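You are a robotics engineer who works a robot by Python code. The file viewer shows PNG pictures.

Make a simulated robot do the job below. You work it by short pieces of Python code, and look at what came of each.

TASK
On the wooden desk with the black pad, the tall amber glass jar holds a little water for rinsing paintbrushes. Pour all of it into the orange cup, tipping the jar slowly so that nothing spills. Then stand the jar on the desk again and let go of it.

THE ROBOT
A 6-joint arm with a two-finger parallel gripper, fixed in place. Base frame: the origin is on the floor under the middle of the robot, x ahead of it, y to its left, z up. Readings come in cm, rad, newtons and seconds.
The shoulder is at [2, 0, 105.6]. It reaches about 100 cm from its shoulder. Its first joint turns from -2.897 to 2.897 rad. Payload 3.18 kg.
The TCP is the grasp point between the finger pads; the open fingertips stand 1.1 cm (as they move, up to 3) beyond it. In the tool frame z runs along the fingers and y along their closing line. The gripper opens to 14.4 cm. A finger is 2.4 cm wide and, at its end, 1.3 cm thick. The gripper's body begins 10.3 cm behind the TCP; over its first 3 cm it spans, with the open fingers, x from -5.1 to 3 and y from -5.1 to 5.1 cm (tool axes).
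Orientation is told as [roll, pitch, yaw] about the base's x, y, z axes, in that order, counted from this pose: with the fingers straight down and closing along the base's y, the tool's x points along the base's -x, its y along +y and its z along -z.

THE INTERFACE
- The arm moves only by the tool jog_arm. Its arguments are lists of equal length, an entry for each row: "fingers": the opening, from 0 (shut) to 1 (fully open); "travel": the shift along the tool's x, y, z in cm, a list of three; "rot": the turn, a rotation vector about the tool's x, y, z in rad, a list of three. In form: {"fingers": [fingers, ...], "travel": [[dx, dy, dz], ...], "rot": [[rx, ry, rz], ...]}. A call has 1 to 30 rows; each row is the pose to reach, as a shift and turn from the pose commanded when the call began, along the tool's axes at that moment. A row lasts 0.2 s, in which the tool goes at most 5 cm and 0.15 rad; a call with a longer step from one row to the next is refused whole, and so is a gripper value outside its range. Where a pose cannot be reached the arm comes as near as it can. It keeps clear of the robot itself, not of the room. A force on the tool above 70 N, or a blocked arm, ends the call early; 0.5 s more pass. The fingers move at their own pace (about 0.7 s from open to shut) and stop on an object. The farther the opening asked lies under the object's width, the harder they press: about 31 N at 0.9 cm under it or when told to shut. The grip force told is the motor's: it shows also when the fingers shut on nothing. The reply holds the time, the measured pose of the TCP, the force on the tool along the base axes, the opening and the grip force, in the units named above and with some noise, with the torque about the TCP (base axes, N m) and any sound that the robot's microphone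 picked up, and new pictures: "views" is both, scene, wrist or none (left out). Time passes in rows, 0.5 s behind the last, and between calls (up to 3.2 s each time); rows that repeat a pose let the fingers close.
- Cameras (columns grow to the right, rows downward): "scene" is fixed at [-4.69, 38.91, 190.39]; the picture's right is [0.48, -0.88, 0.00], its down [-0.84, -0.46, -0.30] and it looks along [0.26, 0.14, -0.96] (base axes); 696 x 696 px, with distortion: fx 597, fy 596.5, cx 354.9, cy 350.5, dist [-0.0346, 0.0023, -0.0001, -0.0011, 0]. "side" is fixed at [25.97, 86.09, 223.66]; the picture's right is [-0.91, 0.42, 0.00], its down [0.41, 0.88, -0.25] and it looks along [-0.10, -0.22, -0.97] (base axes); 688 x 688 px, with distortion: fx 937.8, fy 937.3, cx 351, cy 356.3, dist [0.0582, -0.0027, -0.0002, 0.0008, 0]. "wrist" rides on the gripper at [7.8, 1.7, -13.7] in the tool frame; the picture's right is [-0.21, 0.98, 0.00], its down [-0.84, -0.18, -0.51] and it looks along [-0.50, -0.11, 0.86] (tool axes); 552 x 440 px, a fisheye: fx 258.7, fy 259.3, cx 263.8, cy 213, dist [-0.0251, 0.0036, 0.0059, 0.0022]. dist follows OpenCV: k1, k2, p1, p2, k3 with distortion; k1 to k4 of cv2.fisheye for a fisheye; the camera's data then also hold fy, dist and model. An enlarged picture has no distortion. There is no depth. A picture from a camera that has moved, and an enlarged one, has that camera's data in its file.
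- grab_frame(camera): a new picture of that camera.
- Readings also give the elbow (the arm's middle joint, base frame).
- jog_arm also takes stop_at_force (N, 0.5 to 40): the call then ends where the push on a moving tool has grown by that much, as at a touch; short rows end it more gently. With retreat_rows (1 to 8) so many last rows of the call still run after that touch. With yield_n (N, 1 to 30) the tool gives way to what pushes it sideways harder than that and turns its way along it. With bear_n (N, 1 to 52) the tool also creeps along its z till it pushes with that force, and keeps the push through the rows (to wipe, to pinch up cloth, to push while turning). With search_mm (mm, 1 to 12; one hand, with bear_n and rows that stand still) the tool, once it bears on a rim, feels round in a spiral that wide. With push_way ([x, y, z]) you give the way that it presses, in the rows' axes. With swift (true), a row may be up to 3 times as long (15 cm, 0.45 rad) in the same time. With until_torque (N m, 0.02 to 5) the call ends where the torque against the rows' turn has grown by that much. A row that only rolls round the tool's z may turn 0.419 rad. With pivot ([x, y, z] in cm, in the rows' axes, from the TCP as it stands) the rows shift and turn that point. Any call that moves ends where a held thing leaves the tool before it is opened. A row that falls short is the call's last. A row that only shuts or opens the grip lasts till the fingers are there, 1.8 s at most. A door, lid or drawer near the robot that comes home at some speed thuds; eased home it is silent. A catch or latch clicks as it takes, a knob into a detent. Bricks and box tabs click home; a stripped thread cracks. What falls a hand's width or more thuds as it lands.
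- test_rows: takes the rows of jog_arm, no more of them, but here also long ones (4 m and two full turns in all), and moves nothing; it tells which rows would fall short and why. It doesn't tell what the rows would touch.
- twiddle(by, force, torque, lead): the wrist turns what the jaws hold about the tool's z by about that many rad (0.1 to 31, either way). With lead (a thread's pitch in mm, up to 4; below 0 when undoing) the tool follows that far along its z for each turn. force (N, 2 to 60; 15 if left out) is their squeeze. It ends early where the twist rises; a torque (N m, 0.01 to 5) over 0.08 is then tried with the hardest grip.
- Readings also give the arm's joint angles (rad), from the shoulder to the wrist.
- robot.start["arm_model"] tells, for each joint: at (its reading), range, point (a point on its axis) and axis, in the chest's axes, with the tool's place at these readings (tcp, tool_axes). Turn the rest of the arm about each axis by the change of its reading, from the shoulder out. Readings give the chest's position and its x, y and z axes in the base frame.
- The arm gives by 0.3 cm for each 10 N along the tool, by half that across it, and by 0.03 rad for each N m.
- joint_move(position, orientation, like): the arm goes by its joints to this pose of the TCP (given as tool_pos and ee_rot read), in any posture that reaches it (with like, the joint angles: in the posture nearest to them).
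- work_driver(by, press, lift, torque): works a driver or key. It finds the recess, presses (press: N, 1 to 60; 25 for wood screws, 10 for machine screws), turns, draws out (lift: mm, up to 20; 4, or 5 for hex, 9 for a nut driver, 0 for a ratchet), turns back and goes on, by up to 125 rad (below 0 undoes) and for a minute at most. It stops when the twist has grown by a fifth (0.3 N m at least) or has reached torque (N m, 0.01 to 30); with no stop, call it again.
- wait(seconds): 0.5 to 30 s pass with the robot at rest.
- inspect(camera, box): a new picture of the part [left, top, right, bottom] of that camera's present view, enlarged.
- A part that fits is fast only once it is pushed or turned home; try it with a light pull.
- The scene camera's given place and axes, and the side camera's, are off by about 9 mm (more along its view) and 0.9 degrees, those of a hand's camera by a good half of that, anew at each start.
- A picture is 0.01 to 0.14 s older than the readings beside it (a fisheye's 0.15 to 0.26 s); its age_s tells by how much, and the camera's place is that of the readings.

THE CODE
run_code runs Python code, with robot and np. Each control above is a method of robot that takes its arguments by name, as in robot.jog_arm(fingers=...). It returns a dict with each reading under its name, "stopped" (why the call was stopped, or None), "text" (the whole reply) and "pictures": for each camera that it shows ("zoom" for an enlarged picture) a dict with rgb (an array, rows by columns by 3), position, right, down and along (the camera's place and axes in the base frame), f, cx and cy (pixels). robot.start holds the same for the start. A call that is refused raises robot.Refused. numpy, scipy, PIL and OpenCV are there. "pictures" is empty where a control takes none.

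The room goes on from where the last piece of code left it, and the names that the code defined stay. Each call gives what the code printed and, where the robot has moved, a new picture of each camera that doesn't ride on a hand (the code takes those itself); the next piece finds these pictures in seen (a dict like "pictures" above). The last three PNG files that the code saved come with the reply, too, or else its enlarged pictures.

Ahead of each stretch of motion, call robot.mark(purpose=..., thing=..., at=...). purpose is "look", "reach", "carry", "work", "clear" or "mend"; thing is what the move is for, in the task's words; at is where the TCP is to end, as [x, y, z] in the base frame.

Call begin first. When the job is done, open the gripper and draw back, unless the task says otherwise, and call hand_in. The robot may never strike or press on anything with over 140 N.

Request:
begin()

```text
The code runs in /workdir/runs/start0.
time_s: 0.0
tool_pos: [41.55, 13.91, 95.6]
ee_rot: [0.001, 0.0, 0.0]
force: [0.0, -0.2, -0.1]
ft_torque: [-0.03, 0.0, 0.03]
width: 14.34
gripper_force: 0.1
joint angles: [-0.335, 0.281, 0.0, 2.039, 0.0, 0.822, 0.335]
elbow: [15.94, 4.8, 142.22]
chest position: [-0.02, 0.03, 105.73]
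chest axes: [[1.0, 0.0, 0.0], [0.0, 1.0, 0.0], [0.0, 0.0, 1.0]]
at 0 s; pictures: scene, side
```

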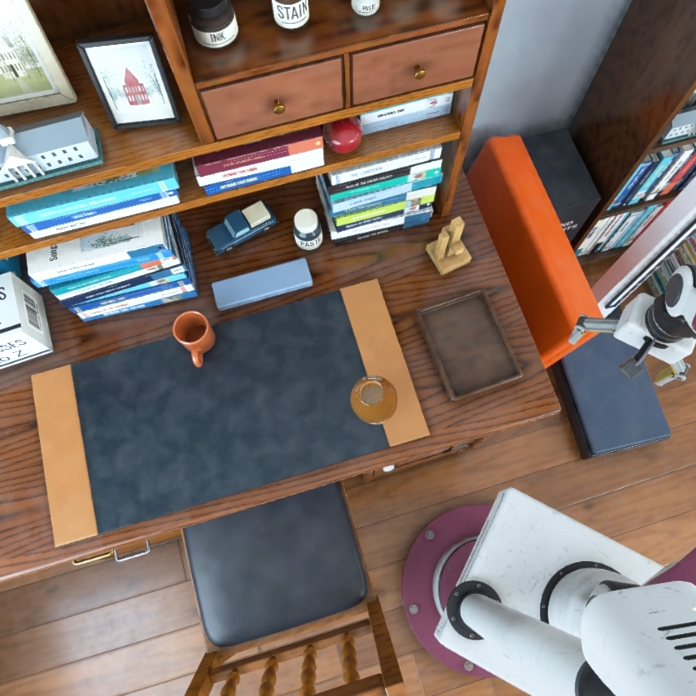

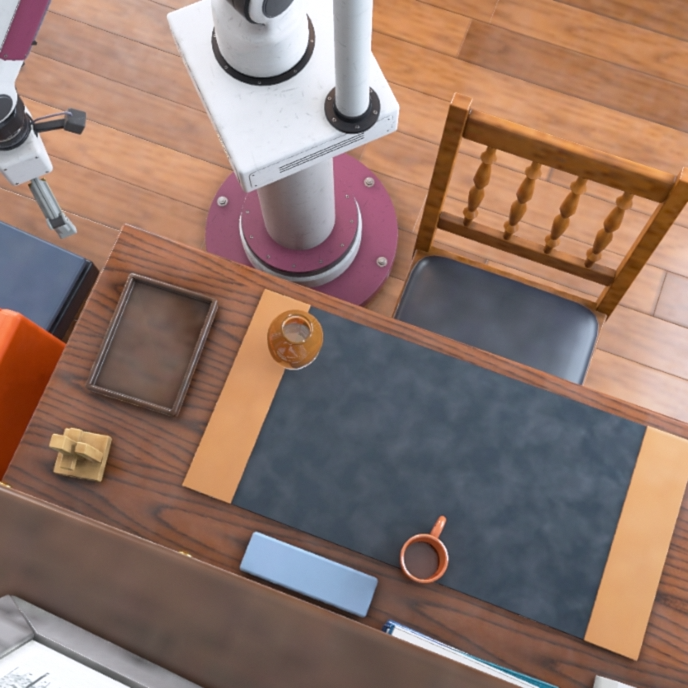

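```python
print(robot.start.keys())
print(robot.start['text'])
print(robot.start['arm_model'])
for k,v in robot.start['pictures'].items():
    print(k,{a:b for a,b in v.items() if a!='rgb'})
from PIL import Image
z1=robot.inspect(camera='scene',box=[325,350,425,450])
z2=robot.inspect(camera='side',box=[245,290,345,390])
w=robot.grab_frame(camera='wrist')
print(z1['text'],z2['text'],w['text'])
Image.fromarray(z1['pictures']['zoom']['rgb']).save('a.png')
Image.fromarray(z2['pictures']['zoom']['rgb']).save('b.png')
Image.fromarray(w['pictures']['wrist']['rgb']).save('c.png')
```

```text
dict_keys(['stopped', 'text', 'time_s', 'tool_pos', 'ee_rot', 'force', 'ft_torque', 'width', 'gripper_force', 'joint angles', 'elbow', 'chest position', 'chest axes', 'pictures', 'arm_model'])
time_s: 0.0
tool_pos: [41.55, 13.91, 95.6]
ee_rot: [0.001, 0.0, 0.0]
force: [0.0, -0.2, -0.1]
ft_torque: [-0.03, 0.0, 0.03]
width: 14.34
gripper_force: 0.1
joint angles: [-0.335, 0.281, 0.0, 2.039, 0.0, 0.822, 0.335]
elbow: [15.94, 4.8, 142.22]
chest position: [-0.02, 0.03, 105.73]
chest axes: [[1.0, 0.0, 0.0], [0.0, 1.0, 0.0], [0.0, 0.0, 1.0]]
{'at': [-0.3358, 0.28117, 0.0, 2.03767, 0.0007, 0.82118, 0.33528], 'range': [[-2.86234, 2.86234], [-1.46608, 2.05949], [0.0, 0.0], [0.03491, 2.56563], [-2.86234, 2.86234], [-2.00713, 0.95993], [-3.00197, 3.00197]], 'point': [[2.0, 0.0, -16.84], [2.0, 0.0, 0.0], [5.09, 1.08, 11.34], [15.78, 4.81, 36.74], [25.69, 8.27, 32.22], [41.53, 13.79, 16.66], [41.54, 13.8, 9.66]], 'axis': [[0.0, 0.0, -1.0], [-0.3295, 0.9442, 0.0], [0.0, 0.0, 0.0], [-0.3295, 0.9442, 0.0], [0.6921, 0.2415, -0.6802], [-0.3291, 0.9443, 0.0005], [0.0013, 0.0009, -1.0]], 'slides': [False, False, False, False, False, False, False], 'tcp': [41.56, 13.82, -9.94], 'tool_axes': [[-1.0, -0.0001, -0.0013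], [-0.0001, 1.0, 0.0009], [0.0013, 0.0009, -1.0]]}
scene {'position': array([ -4.69,  38.91, 190.39]), 'right': array([ 0.4813, -0.8766,  0.    ]), 'down': array([-0.8374, -0.4597, -0.2958]), 'along': array([ 0.2593,  0.1423, -0.9553]), 'f': 597.0, 'cx': 354.9, 'cy': 350.5, 'fy': 596.5, 'dist': array([-0.0346,  0.0023, -0.0001, -0.0011,  0.    ]), 'model': 'radial', 'age_s': 0.022}
wrist {'position': array([ 33.74,  15.56, 109.23]), 'right': array([2.096e-01, 9.778e-01, 4.000e-04]), 'down': array([ 0.8422, -0.1807,  0.508 ]), 'along': array([ 0.4968, -0.1061, -0.8613]), 'f': 258.7, 'cx': 263.8, 'cy': 213.0, 'fy': 259.3, 'dist': array([-0.0251,  0.0036,  0.0059,  0.0022]), 'model': 'fisheye', 'age_s': 0.172}
side {'position': array([ 25.97,  86.09, 223.66]), 'right': array([-0.9068,  0.4216,  0.    ]), 'down': array([ 0.4086,  0.8788, -0.2467]), 'along': array([-0.104 , -0.2237, -0.9691]), 'f': 937.8, 'cx': 351.0, 'cy': 356.3, 'fy': 937.3, 'dist': array([ 0.0582, -0.0027, -0.0002,  0.0008,  0.    ]), 'model': 'radial', 'age_s': 0.05}
6.94 times; it has an f, cx and cy of its own 6.88 times; it has an f, cx and cy of its own taken
at 0 s; pictures: a.png, b.png, c.png
```

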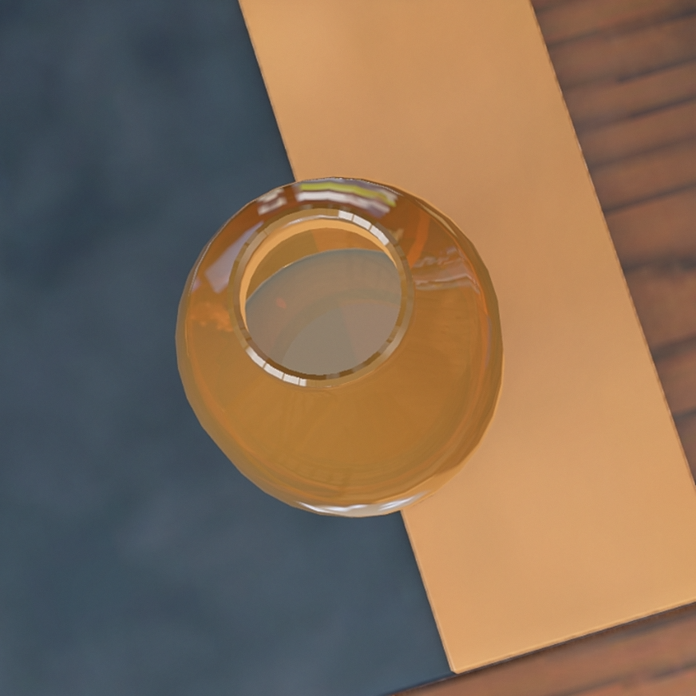

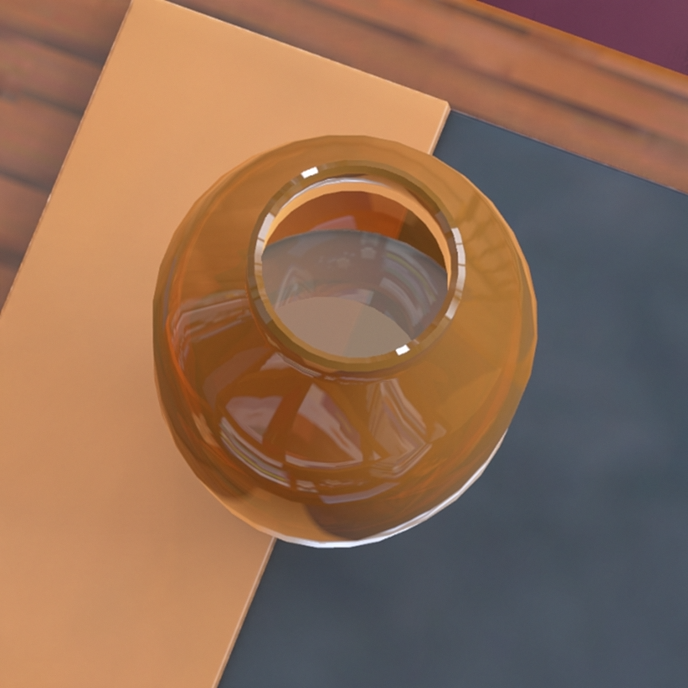

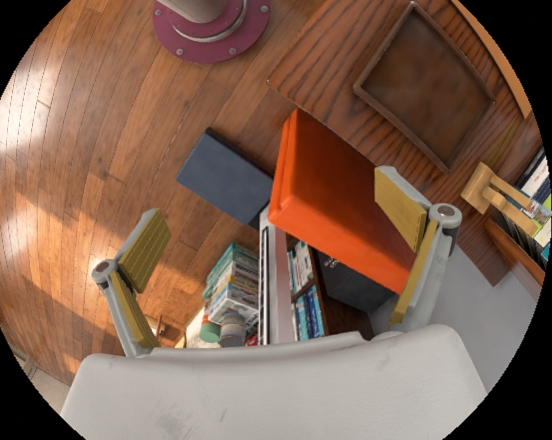

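```python
import cv2
from scipy.spatial.transform import Rotation as Rot
from scipy.optimize import least_squares
S0=robot.start['pictures']
def camR(c): return np.array([c['right'],c['down'],c['along']],float)
def K(c): return np.array([[c['f'],0,c['cx']],[0,c.get('fy',c['f']),c['cy']],[0,0,1.]])
def ray(c,uv):
    p=np.array(uv,float).reshape(-1,1,2)
    if c.get('model')=='fisheye': n=cv2.fisheye.undistortPoints(p,K(c),np.array(c['dist'],float))
    elif c.get('dist') is not None: n=cv2.undistortPoints(p,K(c),np.array(c['dist'],float))
    else: n=cv2.undistortPoints(p,K(c),None)
    n=n.reshape(-1,2); d=np.c_[n,np.ones(len(n))]@camR(c)
    d/=np.linalg.norm(d,axis=1)[:,None]
    return d[0] if np.ndim(uv)==1 else d
def proj(c,P):
    P=np.array(P,float); q=(P.reshape(-1,3)-c['position'])@np.linalg.inv(camR(c))
    if c.get('model')=='fisheye': u,_=cv2.fisheye.projectPoints(q.reshape(-1,1,3),np.zeros(3),np.zeros(3),K(c),np.array(c['dist'],float))
    else: u,_=cv2.projectPoints(q.reshape(-1,1,3),np.zeros(3),np.zeros(3),K(c),np.array(c['dist'],float) if c.get('dist') is not None else None)
    u=u.reshape(-1,2)
    return u[0] if P.ndim==1 else u
def onz(c,uv,z):
    d=ray(c,uv); 
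    if d.ndim==1: return c['position']+d*(z-c['position'][2])/d[2]
    return c['position']+d*((z-c['position'][2])/d[:,2])[:,None]
def tri(*cu):
    A=np.zeros((3,3));b=np.zeros(3)
    for c,uv in cu:
        d=ray(c,uv);M=np.eye(3)-np.outer(d,d);A+=M;b+=M@c['position']
    P=np.linalg.solve(A,b)
    return P.round(2),[round(float(np.linalg.norm(np.cross(P-c['position'],ray(c,uv)))),2) for c,uv in cu]
ZJ1=z1['pictures']['zoom'];ZJ2=z2['pictures']['zoom']
print({a:b for a,b in ZJ1.items() if a!='rgb'})
print('mouth',tri((ZJ1,(322,298)),(ZJ2,(357,266))))
print('pad seam corner',tri((ZJ1,(454,672)),(ZJ2,(449,103))))
sc,sd=S0['scene'],S0['side']
for n,a,b in [('desk corner',(560,411),(125,224)),('pad c1',(429,435),(264,289)),('pad c2',(377,279),(183,486)),('pad c3',(31,375),(637,660)),('cup',(191,327),(424,558))]:
    print(n,tri((sc,a),(sd,b)))
ZC1=robot.inspect(camera='scene',box=[150,290,240,380])['pictures']['zoom']
ZC2=robot.inspect(camera='side',box=[375,500,475,600])['pictures']['zoom']
Image.fromarray(ZC1['rgb']).save('a.png');Image.fromarray(ZC2['rgb']).save('b.png')
Image.fromarray(w['pictures']['wrist']['rgb']).resize((1104,880),Image.LANCZOS).save('c.png')
```

```text
{'position': array([ -4.69,  38.91, 190.39]), 'right': array([ 0.4813, -0.8766,  0.    ]), 'down': array([-0.8374, -0.4597, -0.2958]), 'along': array([ 0.2593,  0.1423, -0.9553]), 'f': 4145.2, 'cx': 207.8, 'cy': 3.3, 'age_s': 0.022}
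mouth (array([17.19, 47.82, 89.58]), [0.14, 0.14])
pad seam corner (array([12.65, 40.9 , 75.3 ]), [0.24, 0.24])
desk corner (array([34.98, 14.75, 75.21]), [0.12, 0.12])
pad c1 (array([18.35, 35.27, 75.42]), [0.07, 0.07])
pad c2 (array([42.96, 59.68, 74.41]), [0.05, 0.05])
pad c3 (array([ -9.56, 112.79,  71.93]), [0.14, 0.14])
cup (array([13.89, 85.71, 80.49]), [0.07, 0.07])
at 0 s; pictures: a.png, b.png, c.png
```

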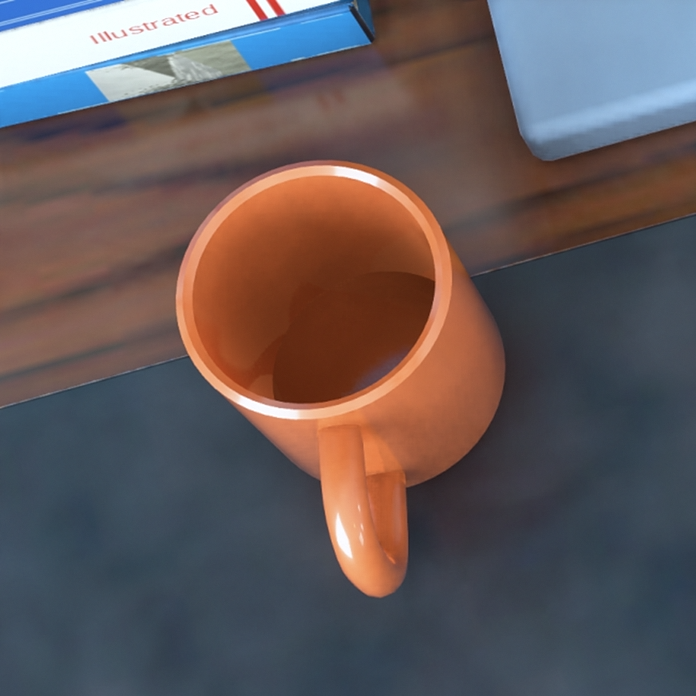

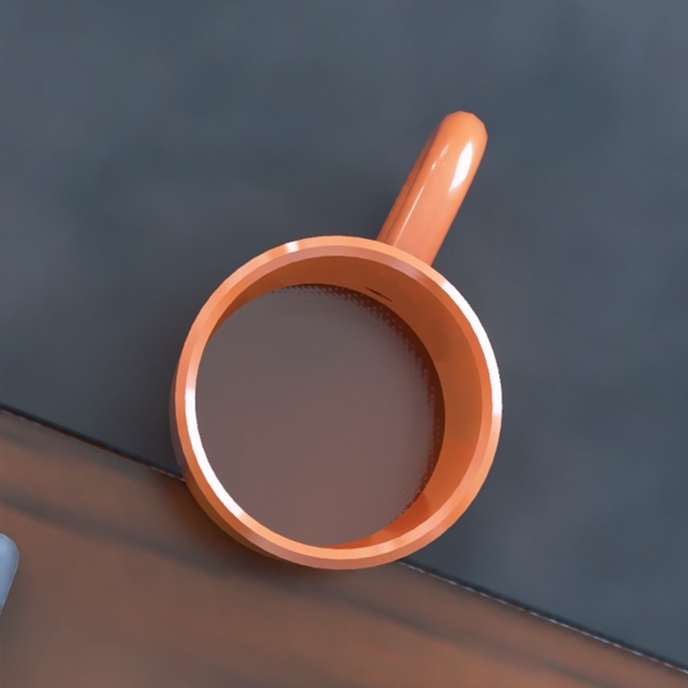

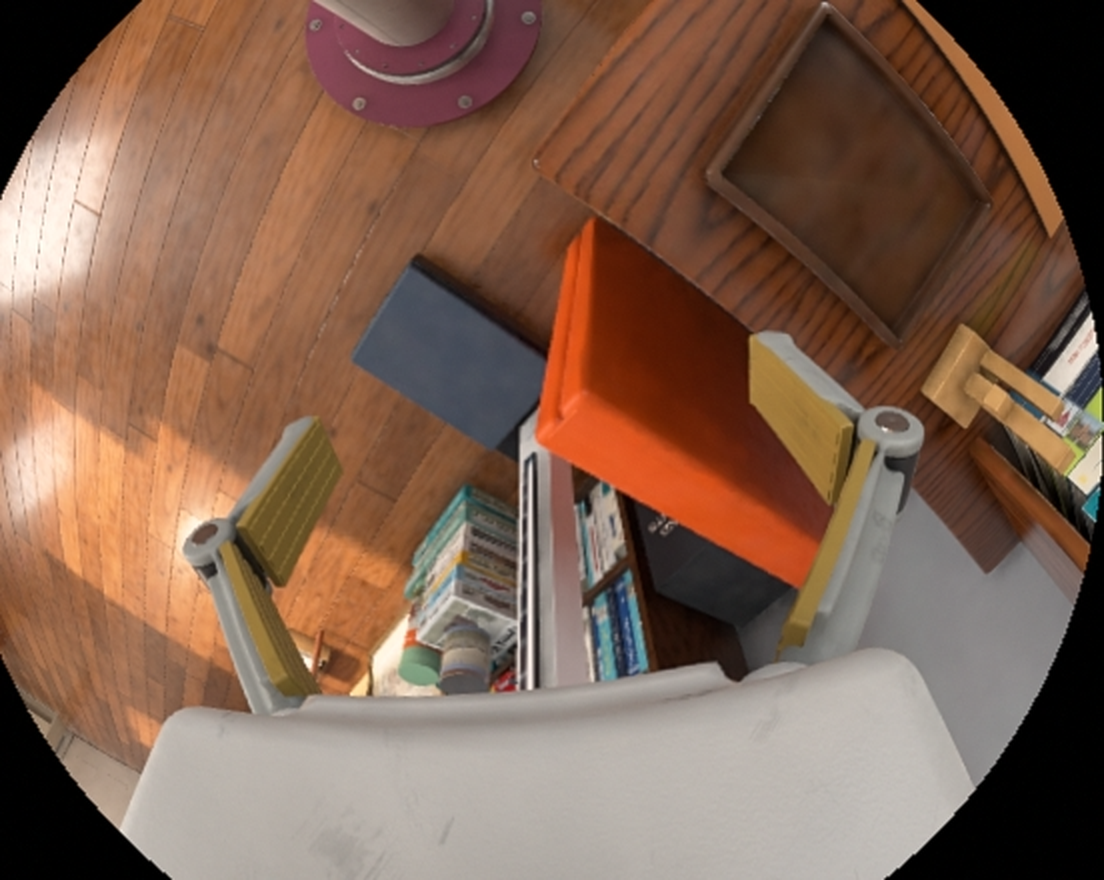

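```python
from PIL import ImageDraw
ZS={}
def zoomat(cam,uv,h=20):
    W=696 if cam=='scene' else 688
    u=min(max(uv[0],h),W-h);v=min(max(uv[1],h),W-h)
    return robot.inspect(camera=cam,box=[int(u-h),int(v-h),int(u+h),int(v+h)])['pictures']['zoom']
def tile(ims,cols,size,labels=None,grid=True):
    rows=(len(ims)+cols-1)//cols
    T=Image.new('RGB',(cols*size,rows*size))
    for i,im in enumerate(ims):
        I=Image.fromarray(im).resize((size,size),Image.LANCZOS)
        if labels: ImageDraw.Draw(I).text((3,3),labels[i],fill=(0,255,0))
        T.paste(I,((i%cols)*size,(i//cols)*size))
    return T
L={'desk':((560,411),(125,224)),'c1':((429,435),(264,289)),'c2':((377,279),(183,486)),'c3':((31,375),(637,660)),
's1':((390,446),(311,305)),'s2':((341,289),(231,503)),'s3':((71,364),(585,639)),'s4':((98,534),(647,426))}
for n,(a,b) in L.items():
    ZS[n]=(zoomat('scene',a,25),zoomat('side',b,25))
tile([ZS[n][0]['rgb'] for n in L],4,300,list(L)).save('a.png')
tile([ZS[n][1]['rgb'] for n in L],4,300,list(L)).save('b.png')
print(ZS['desk'][0]['rgb'].shape,ZS['desk'][1]['rgb'].shape,ZS['desk'][0]['f'])
G1=robot.inspect(camera='scene',box=[556,270,696,410])['pictures']['zoom']
G2=robot.inspect(camera='side',box=[0,95,150,245])['pictures']['zoom']
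tile([G1['rgb'],G2['rgb']],2,690).save('c.png')
```

```text
(696, 696, 3) (688, 688, 3) 8161.6
at 0 s; pictures: a.png, b.png, c.png
```

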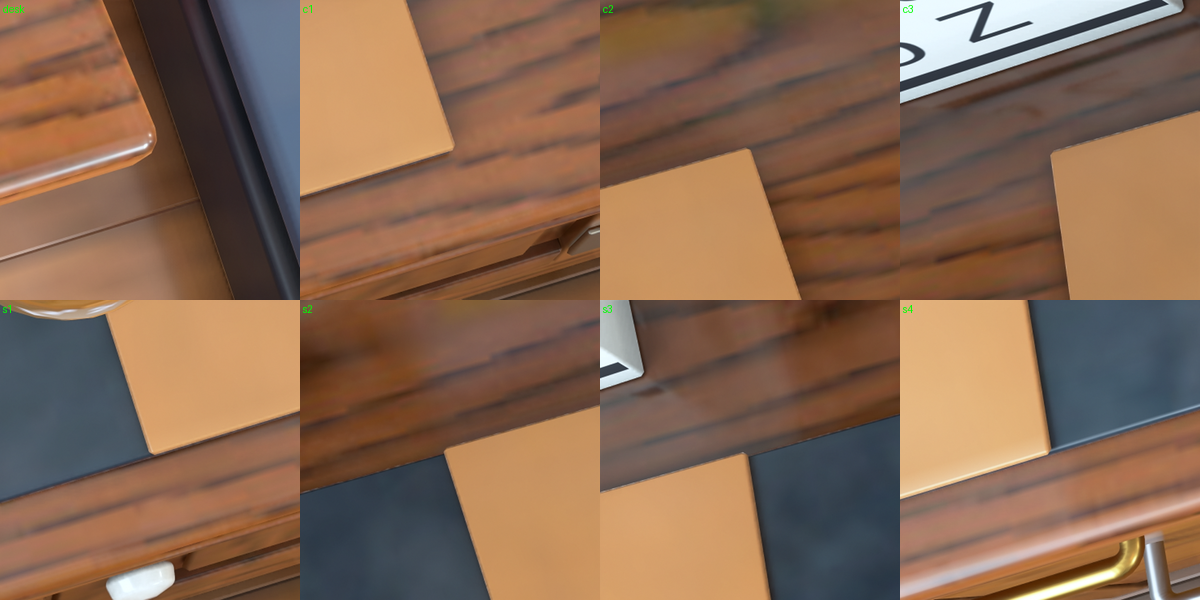

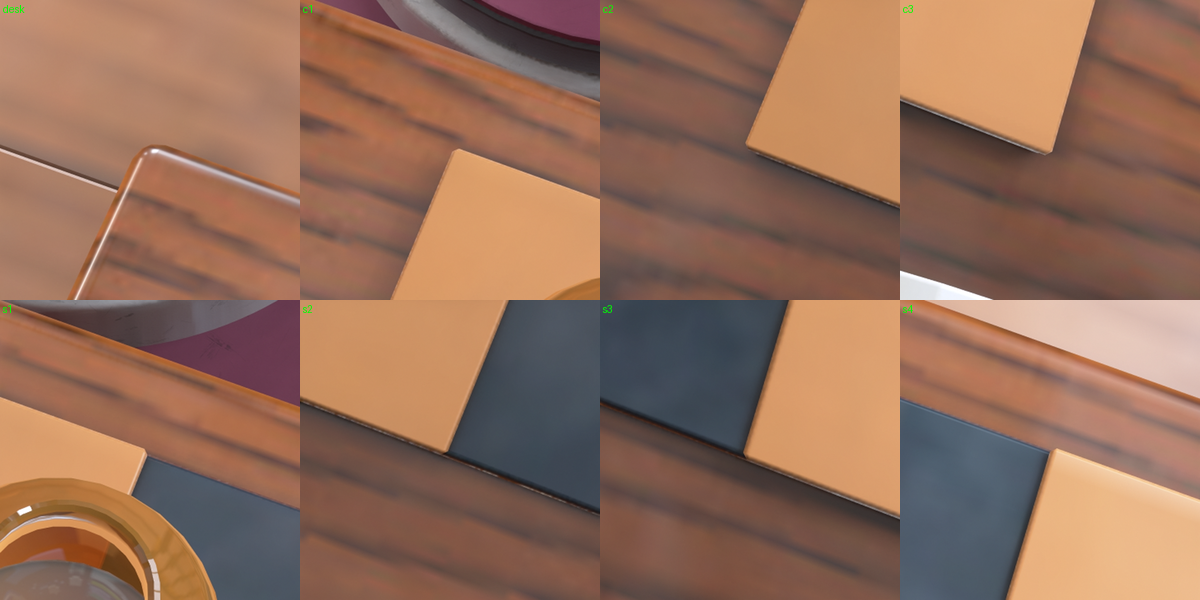

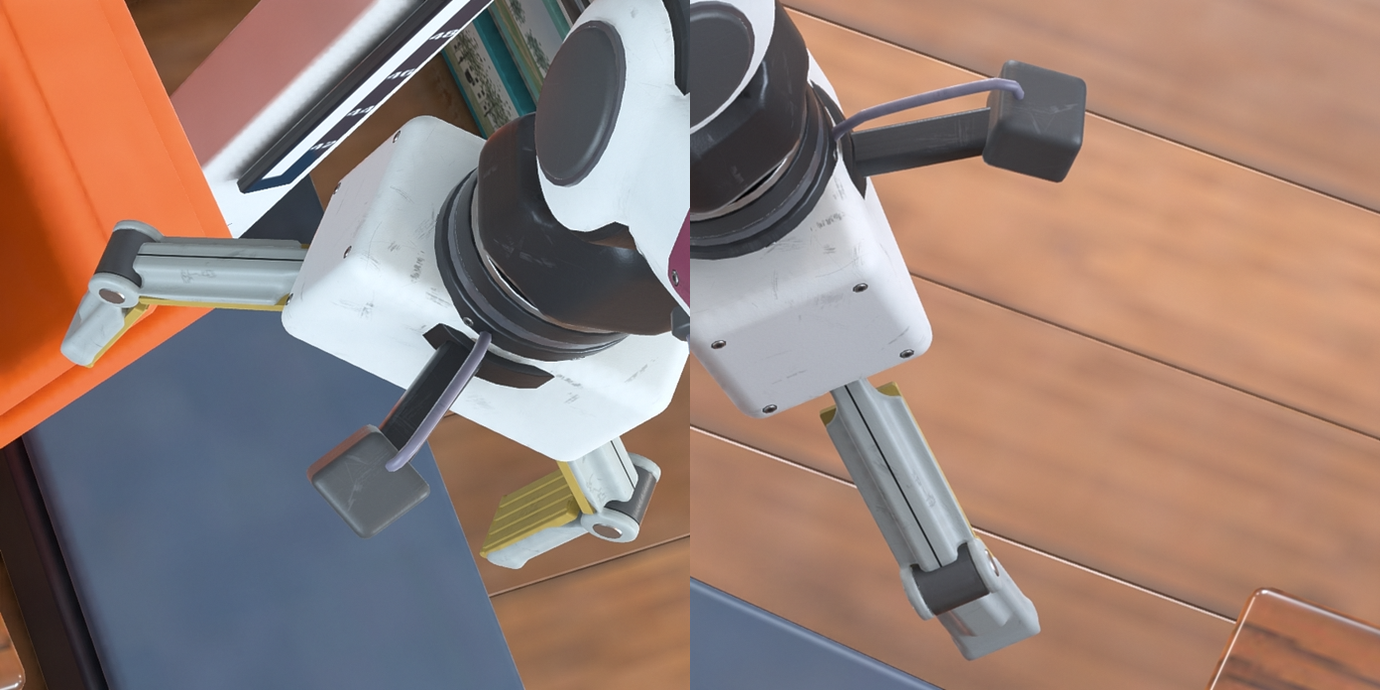

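```python
B1=robot.inspect(camera='scene',box=[385,480,595,690])['pictures']['zoom']
B2=robot.inspect(camera='side',box=[195,110,405,320])['pictures']['zoom']
T1=robot.inspect(camera='scene',box=[400,260,570,430])['pictures']['zoom']
T2=robot.inspect(camera='side',box=[50,215,260,425])['pictures']['zoom']
tile([B1['rgb'],B2['rgb']],2,690).save('a.png')
tile([T1['rgb'],T2['rgb']],2,690).save('b.png')
W1=robot.inspect(camera='wrist',box=[145,0,295,120])['pictures']['zoom']
W2=robot.inspect(camera='wrist',box=[340,0,552,185])['pictures']['zoom']
print(W1['rgb'].shape,W2['rgb'].shape,{a:b for a,b in W2.items() if a!='rgb'})
I=Image.new('RGB',(1200,600));I.paste(Image.fromarray(W1['rgb']),(0,0));I.paste(Image.fromarray(W2['rgb']),(600,0));I.save('c.png')
```

```text
(552, 552, 3) (552, 552, 3) {'position': array([ 33.74,  15.56, 109.23]), 'right': array([2.096e-01, 9.778e-01, 4.000e-04]), 'down': array([ 0.8422, -0.1807,  0.508 ]), 'along': array([ 0.4968, -0.1061, -0.8613]), 'f': 271.6, 'cx': -30.5, 'cy': 582.2, 'age_s': 0.172}
at 0 s; pictures: a.png, b.png, c.png
```

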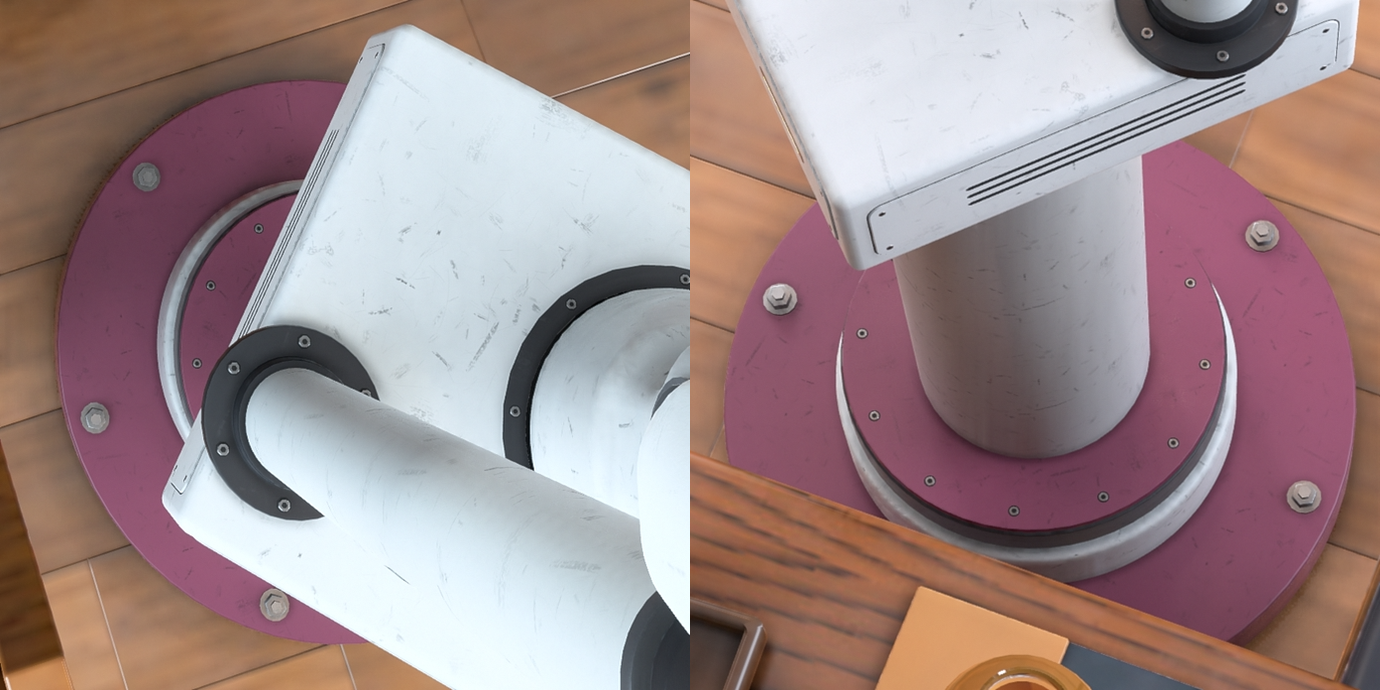

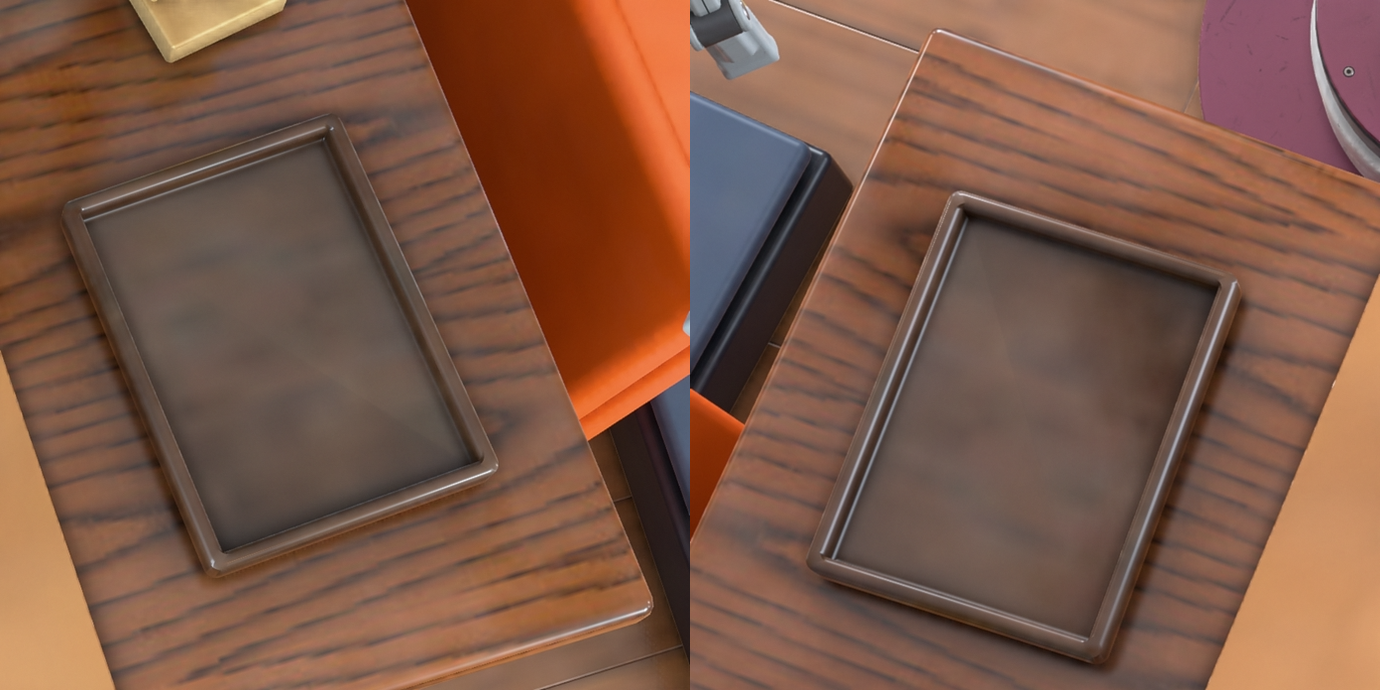

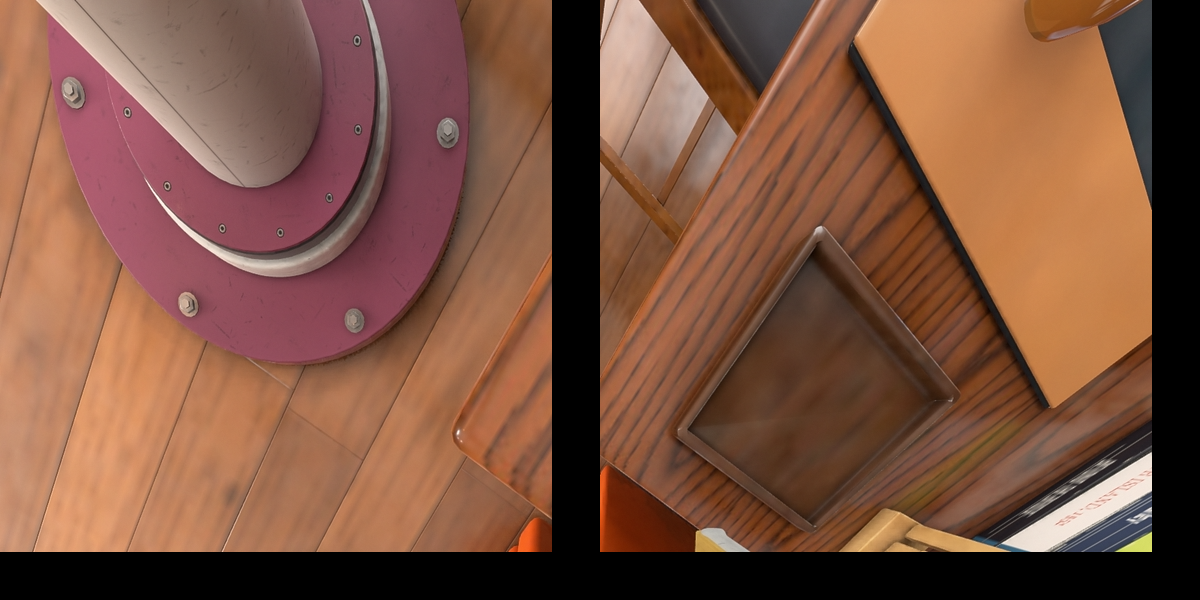

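```python
WR0=w['pictures']['wrist']
k1=696/690;k2=688/690
def s1(u,v): return ((u+.5)*k1-.5,(v+.5)*k1-.5)
def s2(u,v): return ((u-690+.5)*k2-.5,(v+.5)*k2-.5)
def t1(u,v): return (((u%300)+.5)*696/300-.5,((v%300)+.5)*696/300-.5)
def t2(u,v): return (((u%300)+.5)*688/300-.5,((v%300)+.5)*688/300-.5)
for uv in [(146,176),(94,418),(274,605)]: print('sc',onz(B1,s1(*uv),4).round(1))
for uv in [(779,297),(1263,234),(1304,495)]: print('sd',onz(B2,s2(*uv),4).round(1))
for uv in [(72,91),(188,303),(353,319),(448,132)]: print('wr',onz(W1,uv,4).round(1))
for uv in [(259,228),(211,286),(197,364)]: print('sc',onz(B1,s1(*uv),13).round(1))
for uv in [(862,333),(874,415),(930,481),(1014,511),(1103,496),(1173,443),(1205,365),(1190,283)]: print('sd',onz(B2,s2(*uv),13).round(1))
for uv in [(127,112),(167,186),(222,228),(280,232),(329,198),(358,129),(357,41)]: print('wr',onz(W1,uv,13).round(1))
for uv in [(304,341),(234,368),(223,449),(284,505),(366,394)]: print('sc',onz(B1,s1(*uv),89).round(1))
for uv in [(1147,33),(1222,56),(1281,8)]: print('sd',onz(B2,s2(*uv),89).round(1))
for uv in [(514,411),(571,304),(685,279)]: print('sc',onz(B1,s1(*uv),89).round(1))
```

```text
sc [ 6.1 19.2  4. ]
sc [-14.8  14.    4. ]
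sc [-20.7  -6.8   4. ]
sd [ 14.8 -15.    4. ]
sd [-21.1  -4.1   4. ]
sd [-14.8  16.5   4. ]
wr [ -6.6 -19.7   4. ]
wr [ 14.4 -14.6   4. ]
wr [20.5  5.9  4. ]
wr [ 5.8 21.8  4. ]
sc [ 6.4  9.5 13. ]
sc [ 0.1 11.1 13. ]
sc [-6.2  9.3 13. ]
sd [10.8 -5.7 13. ]
sd [12.6  0.6 13. ]
sd [10.9  7.  13. ]
sd [ 6.4 11.6 13. ]
sd [ 0.1 13.3 13. ]
sd [-6.2 11.7 13. ]
sd [-10.9   7.2  13. ]
sd [-12.6   0.9  13. ]
wr [ -0.5 -11.8  13. ]
wr [  5.9 -10.1  13. ]
wr [10.5 -5.5 13. ]
wr [12.2  0.8 13. ]
wr [10.6  7.2 13. ]
wr [ 5.9 11.9 13. ]
wr [-0.4 13.6 13. ]
sc [-2.1 17.8 89. ]
sc [-4.9 20.3 89. ]
sc [-8.4 19.2 89. ]
sc [-9.2 15.5 89. ]
sc [-2.8 14.1 89. ]
sd [-2.3 19.  89. ]
sd [-5.1 21.6 89. ]
sd [-8.7 20.5 89. ]
sc [-0.   7.4 89. ]
sc [ 5.9  6.9 89. ]
sc [ 9.7  2.3 89. ]
at 0 s; pictures: none, as the robot has not moved
```

```python
OBS=[] # (camname, pic, uv, pointname, sigma_rad)
def add(cam,pic,uv,name,s=0.0005): OBS.append((cam,pic,ray(pic,uv)@np.linalg.inv(camR(pic)),name,s))
for uv,a in zip([(146,176),(94,418),(274,605)],[75,135,195]): add('scene',B1,s1(*uv),('bolt',a),.0008)
for uv,a in zip([(779,297),(1263,234),(1304,495)],[315,195,135]): add('side',B2,s2(*uv),('bolt',a),.0008)
for uv,a in zip([(72,91),(188,303),(353,319),(448,132)],[255,315,15,75]): add('wrist',W1,uv,('bolt',a),.0015)
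for uv,a in zip([(259,228),(211,286),(197,364)],[60,90,120]): add('scene',B1,s1(*uv),('scr',a))
for uv,a in zip([(862,333),(874,415),(930,481),(1014,511),(1103,496),(1173,443),(1205,365),(1190,283)],range(-30,181,30)): add('side',B2,s2(*uv),('scr',a))
for uv,a in zip([(127,112),(167,186),(222,228),(280,232),(329,198),(358,129),(357,41)],range(-90,91,30)): add('wrist',W1,uv,('scr',a),.001)
for uv,n in zip([(304,341),(234,368),(223,449)],'abc'): add('scene',B1,s1(*uv),'m'+n)
for uv,n in zip([(1147,33),(1222,56),(1281,8)],'abc'): add('side',B2,s2(*uv),'m'+n)
for uv,a in zip([(514,411),(571,304),(685,279)],[105,60,15]): add('scene',B1,s1(*uv),('ring',a))
pa={'c1':((454,148),(455,149)),'c2':((750,149),(746,146)),'c3':((1051,154),(1052,152)),'s1':((151,453),(147,449)),'s2':((444,451),(447,452)),'s3':((747,452),(744,455)),'s4':((1049,453),(1053,449))}
for n,(a,b) in pa.items():
    add('scene',ZS[n][0],t1(*a),'p'+n,.0004);add('side',ZS[n][1],t2(*b),'p'+n,.0004)
add('wrist',W2,(253,43),'ppc1',.002);add('wrist',W2,(451,408),'ppc2',.002)
OBS[-2]=OBS[-2][:3]+('pc1',.0015);OBS[-1]=OBS[-1][:3]+('pc2',.0015)
# tray inner top corners
for n,a,b,c in [('ta',(483,461),(963,205),(89,429)),('tb',(223,553),(1223,285),(218,241)),('tc',(82,207),(1090,642),(346,399)),('td',(329,127),(823,555),(209,519))]:
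    add('scene',T1,s1(*a),n,.0015);add('side',T2,s2(*b),n,.0015);add('wrist',W2,c,n,.006)
add('scene',ZS['desk'][0],t1(149,143),'desk',.0015);add('side',ZS['desk'][1],t2(150,153),'desk',.0015);add('wrist',W1,(458,433),'desk',.004)
add('scene',G1,s1(112,296),('piv',1),.0006);add('side',G2,s2(992,565),('piv',1),.0006);add('wrist',WR0,(445.7,210.7),('piv',1),.004)
add('scene',G1,s1(606,533),('piv',-1),.0006);add('wrist',WR0,(101.3,267.2),('piv',-1),.004)
def toolR(rpy): return Rot.from_euler('xyz',rpy).as_matrix()@np.diag([-1.,1,-1])
def solveBA(verbose=True):
    free=sorted({o[3] for o in OBS if isinstance(o[3],str)})
    x0=[0.]*18+[21.2,4,12.5,13,7.9,89,1.4,8.5,-3.5,75,0,0,0]
    for n in free:
        A=np.zeros((3,3));b=np.zeros(3)
        for o in OBS:
            if o[3]==n:
                d=o[2]@camR(o[1]);M=np.eye(3)-np.outer(d,d);A+=M;b+=M@o[1]['position']
        x0+=list(np.linalg.solve(A,b))
    ci={'scene':0,'side':6,'wrist':12}
    def pt(x,n):
        if isinstance(n,str): i=31+3*free.index(n);return x[i:i+3]
        k,a=n
        if k=='piv': return np.array([41.55,13.88,95.6])+toolR([0,0,0])@np.array([x[24],a*x[25],x[26]])
        a=np.radians(a)
        if k=='bolt': a+=x[28];return np.array([x[18]*np.cos(a),x[18]*np.sin(a),x[19]])
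        if k=='scr': a+=x[29];return np.array([x[20]*np.cos(a),x[20]*np.sin(a),x[21]])
        if k=='ring': a+=x[30];return np.array([2+x[22]*np.cos(a),x[22]*np.sin(a),x[23]])
    def res(x):
        r=[]
        for cam,pic,d,n,s in OBS:
            c=fix(pic,x[ci[cam]:ci[cam]+6])
            q=(pt(x,n)-c['position'])@np.linalg.inv(camR(c));q/=np.linalg.norm(q)
            r+=list((q-d/np.linalg.norm(d))/s)
        for cam,i in ci.items():
            k=.55 if cam=='wrist' else 1
            r+=list(x[i:i+3]/(k*np.array([.6,.6,1.])))+list(x[i+3:i+6]/(k*.01))
        for n in free:
            if n[0]=='p': r.append((pt(x,n)[2]-x[27])/.03)
        r+=[x[28]/.05,x[29]/.002,x[30]/.05]
        return np.array(r)
    s=least_squares(res,np.array(x0),loss='soft_l1')
    x=s.x
    if verbose:
        print(x[:18].reshape(3,6).round(4),x[18:31].round(3),s.cost)
        for n in free: print(n,pt(x,n).round(2))
        r=res(x)[:3*len(OBS)].reshape(-1,3)
        print([(o[0],o[3],round(float(np.linalg.norm(e)),1)) for o,e in zip(OBS,r) if np.linalg.norm(e)>1.5])
    return {k:x[i:i+6] for k,i in ci.items()},{n:pt(x,n) for n in free}
def fix(pic,e):
    c=dict(pic);R=camR(pic)
    c['position']=pic['position']+e[:3]@R
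    R2=Rot.from_rotvec(e[3:]).as_matrix()@R
    c['right'],c['down'],c['along']=R2
    return c
E,PT=solveBA()
F=lambda cam,p: fix(p,E[cam])
print('mouth',tri((F('scene',ZJ1),(322,298)),(F('side',ZJ2),(357,266))))
print('cup',tri((F('scene',ZC1),(314,290)),(F('side',ZC2),(339,402))))
```

```text
[[ 0.1104  0.2202 -1.5373 -0.0086  0.0059 -0.0094]
 [ 0.3993 -0.1243  0.4447 -0.0036  0.0022  0.0084]
 [-0.1045  0.0646  0.2352  0.0019  0.0027  0.0085]] [ 2.1584e+01  4.3850e+00  1.2606e+01  1.3427e+01  7.9110e+00  8.8168e+01
  1.2280e+00  8.6760e+00 -5.0150e+00  7.8373e+01 -2.4000e-02 -0.0000e+00
  3.5000e-02] 13.354619793840463
desk [34.67 15.57 77.32]
ma [-2.35 18.32 88.98]
mb [-5.16 20.84 88.82]
mc [-8.78 19.74 88.92]
pc1 [18.09 35.9  78.37]
pc2 [42.09 59.89 78.37]
pc3 [ -8.99 110.89  78.37]
ps1 [12.47 41.48 78.38]
ps2 [36.43 65.52 78.37]
ps3 [ -3.29 105.27  78.37]
ps4 [-27.37  81.23  78.37]
ta [36.66 25.91 80.12]
tb [26.65 34.89 79.85]
tc [39.21 48.65 79.68]
td [49.12 39.54 79.47]
[('wrist', 'td', 2.8)]
mouth (array([16.95, 48.21, 92.28]), [0.0, 0.0])
cup (array([13.57, 85.24, 85.16]), [0.02, 0.02])
at 0 s; pictures: none, as the robot has not moved
```

```python
J1,J2,C1,C2=F('scene',ZJ1),F('side',ZJ2),F('scene',ZC1),F('side',ZC2)
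def circ(obs,x0):
    def r(x): return np.concatenate([np.linalg.norm(onz(c,np.array(p,float),x[2])[:,:2]-x[:2],axis=1)-x[3] for c,p in obs])
    s=least_squares(r,x0);return s.x.round(2),np.abs(s.fun).max().round(2)
print('cup outer',circ([(C1,[(176,300),(325,160),(452,270),(300,420)]),(C2,[(175,400),(338,236),(503,402),(340,570)])],[13.5,85,85,3.5]))
print('cup inner',circ([(C1,[(192,300),(322,176),(436,280),(305,404)]),(C2,[(195,400),(338,256),(483,402),(340,549)])],[13.5,85,85,3.5]))
print('jar outer',circ([(J1,[(230,298),(322,208),(414,296),(322,388)]),(J2,[(248,266),(357,159),(466,264),(357,373)])],[17,48,92,2]))
print('jar inner',circ([(J1,[(240,298),(322,217),(405,296),(322,379)]),(J2,[(258,266),(357,169),(456,264),(357,362)])],[17,48,92,2]))
for z in [80,82,84,86,88]:
    print(z,onz(J1,[(176,340),(503,350),(335,177),(345,517)],z)[:,:2].round(1).tolist(),[np.linalg.norm(p[:2]-[16.95,48.21]).round(2) for p in onz(J1,[(176,340),(503,350),(335,177),(345,517)],z)],[np.linalg.norm(p[:2]-[16.95,48.21]).round(2) for p in onz(J2,[(153,320),(538,325),(355,135),(330,548)],z)])
SC,SD=F('scene',sc),F('side',sd)
H1=robot.inspect(camera='scene',box=[0,60,340,400])['pictures']['zoom']
H2=robot.inspect(camera='side',box=[220,388,520,688])['pictures']['zoom']
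tile([H1['rgb'],H2['rgb']],2,690).save('a.png')
```

```text
cup outer (array([13.58, 85.23, 85.21,  3.42]), np.float64(0.02))
cup inner (array([13.57, 85.23, 85.21,  3.01]), np.float64(0.02))
jar outer (array([16.95, 48.21, 92.33,  2.3 ]), np.float64(0.05))
jar inner (array([16.95, 48.2 , 92.33,  2.07]), np.float64(0.05))
80 [[16.7, 52.4], [20.7, 44.3], [22.9, 50.7], [14.6, 46.0]] [np.float64(4.2), np.float64(5.43), np.float64(6.48), np.float64(3.25)] [np.float64(5.88), np.float64(4.07), np.float64(6.78), np.float64(3.39)]
82 [[16.3, 52.2], [20.3, 44.2], [22.4, 50.5], [14.2, 45.9]] [np.float64(3.99), np.float64(5.2), np.float64(5.93), np.float64(3.6)] [np.float64(5.51), np.float64(3.86), np.float64(6.15), np.float64(3.8)]
84 [[15.9, 51.9], [19.8, 44.1], [21.9, 50.3], [13.9, 45.7]] [np.float64(3.83), np.float64(5.0), np.float64(5.38), np.float64(3.96)] [np.float64(5.18), np.float64(3.72), np.float64(5.51), np.float64(4.24)]
86 [[15.6, 51.7], [19.4, 44.0], [21.4, 50.1], [13.5, 45.6]] [np.float64(3.72), np.float64(4.84), np.float64(4.83), np.float64(4.32)] [np.float64(4.9), np.float64(3.67), np.float64(4.88), np.float64(4.69)]
88 [[15.2, 51.4], [18.9, 43.9], [20.9, 49.8], [13.2, 45.5]] [np.float64(3.66), np.float64(4.72), np.float64(4.28), np.float64(4.68)] [np.float64(4.68), np.float64(3.7), np.float64(4.25), np.float64(5.14)]
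at 0 s; pictures: a.png
```

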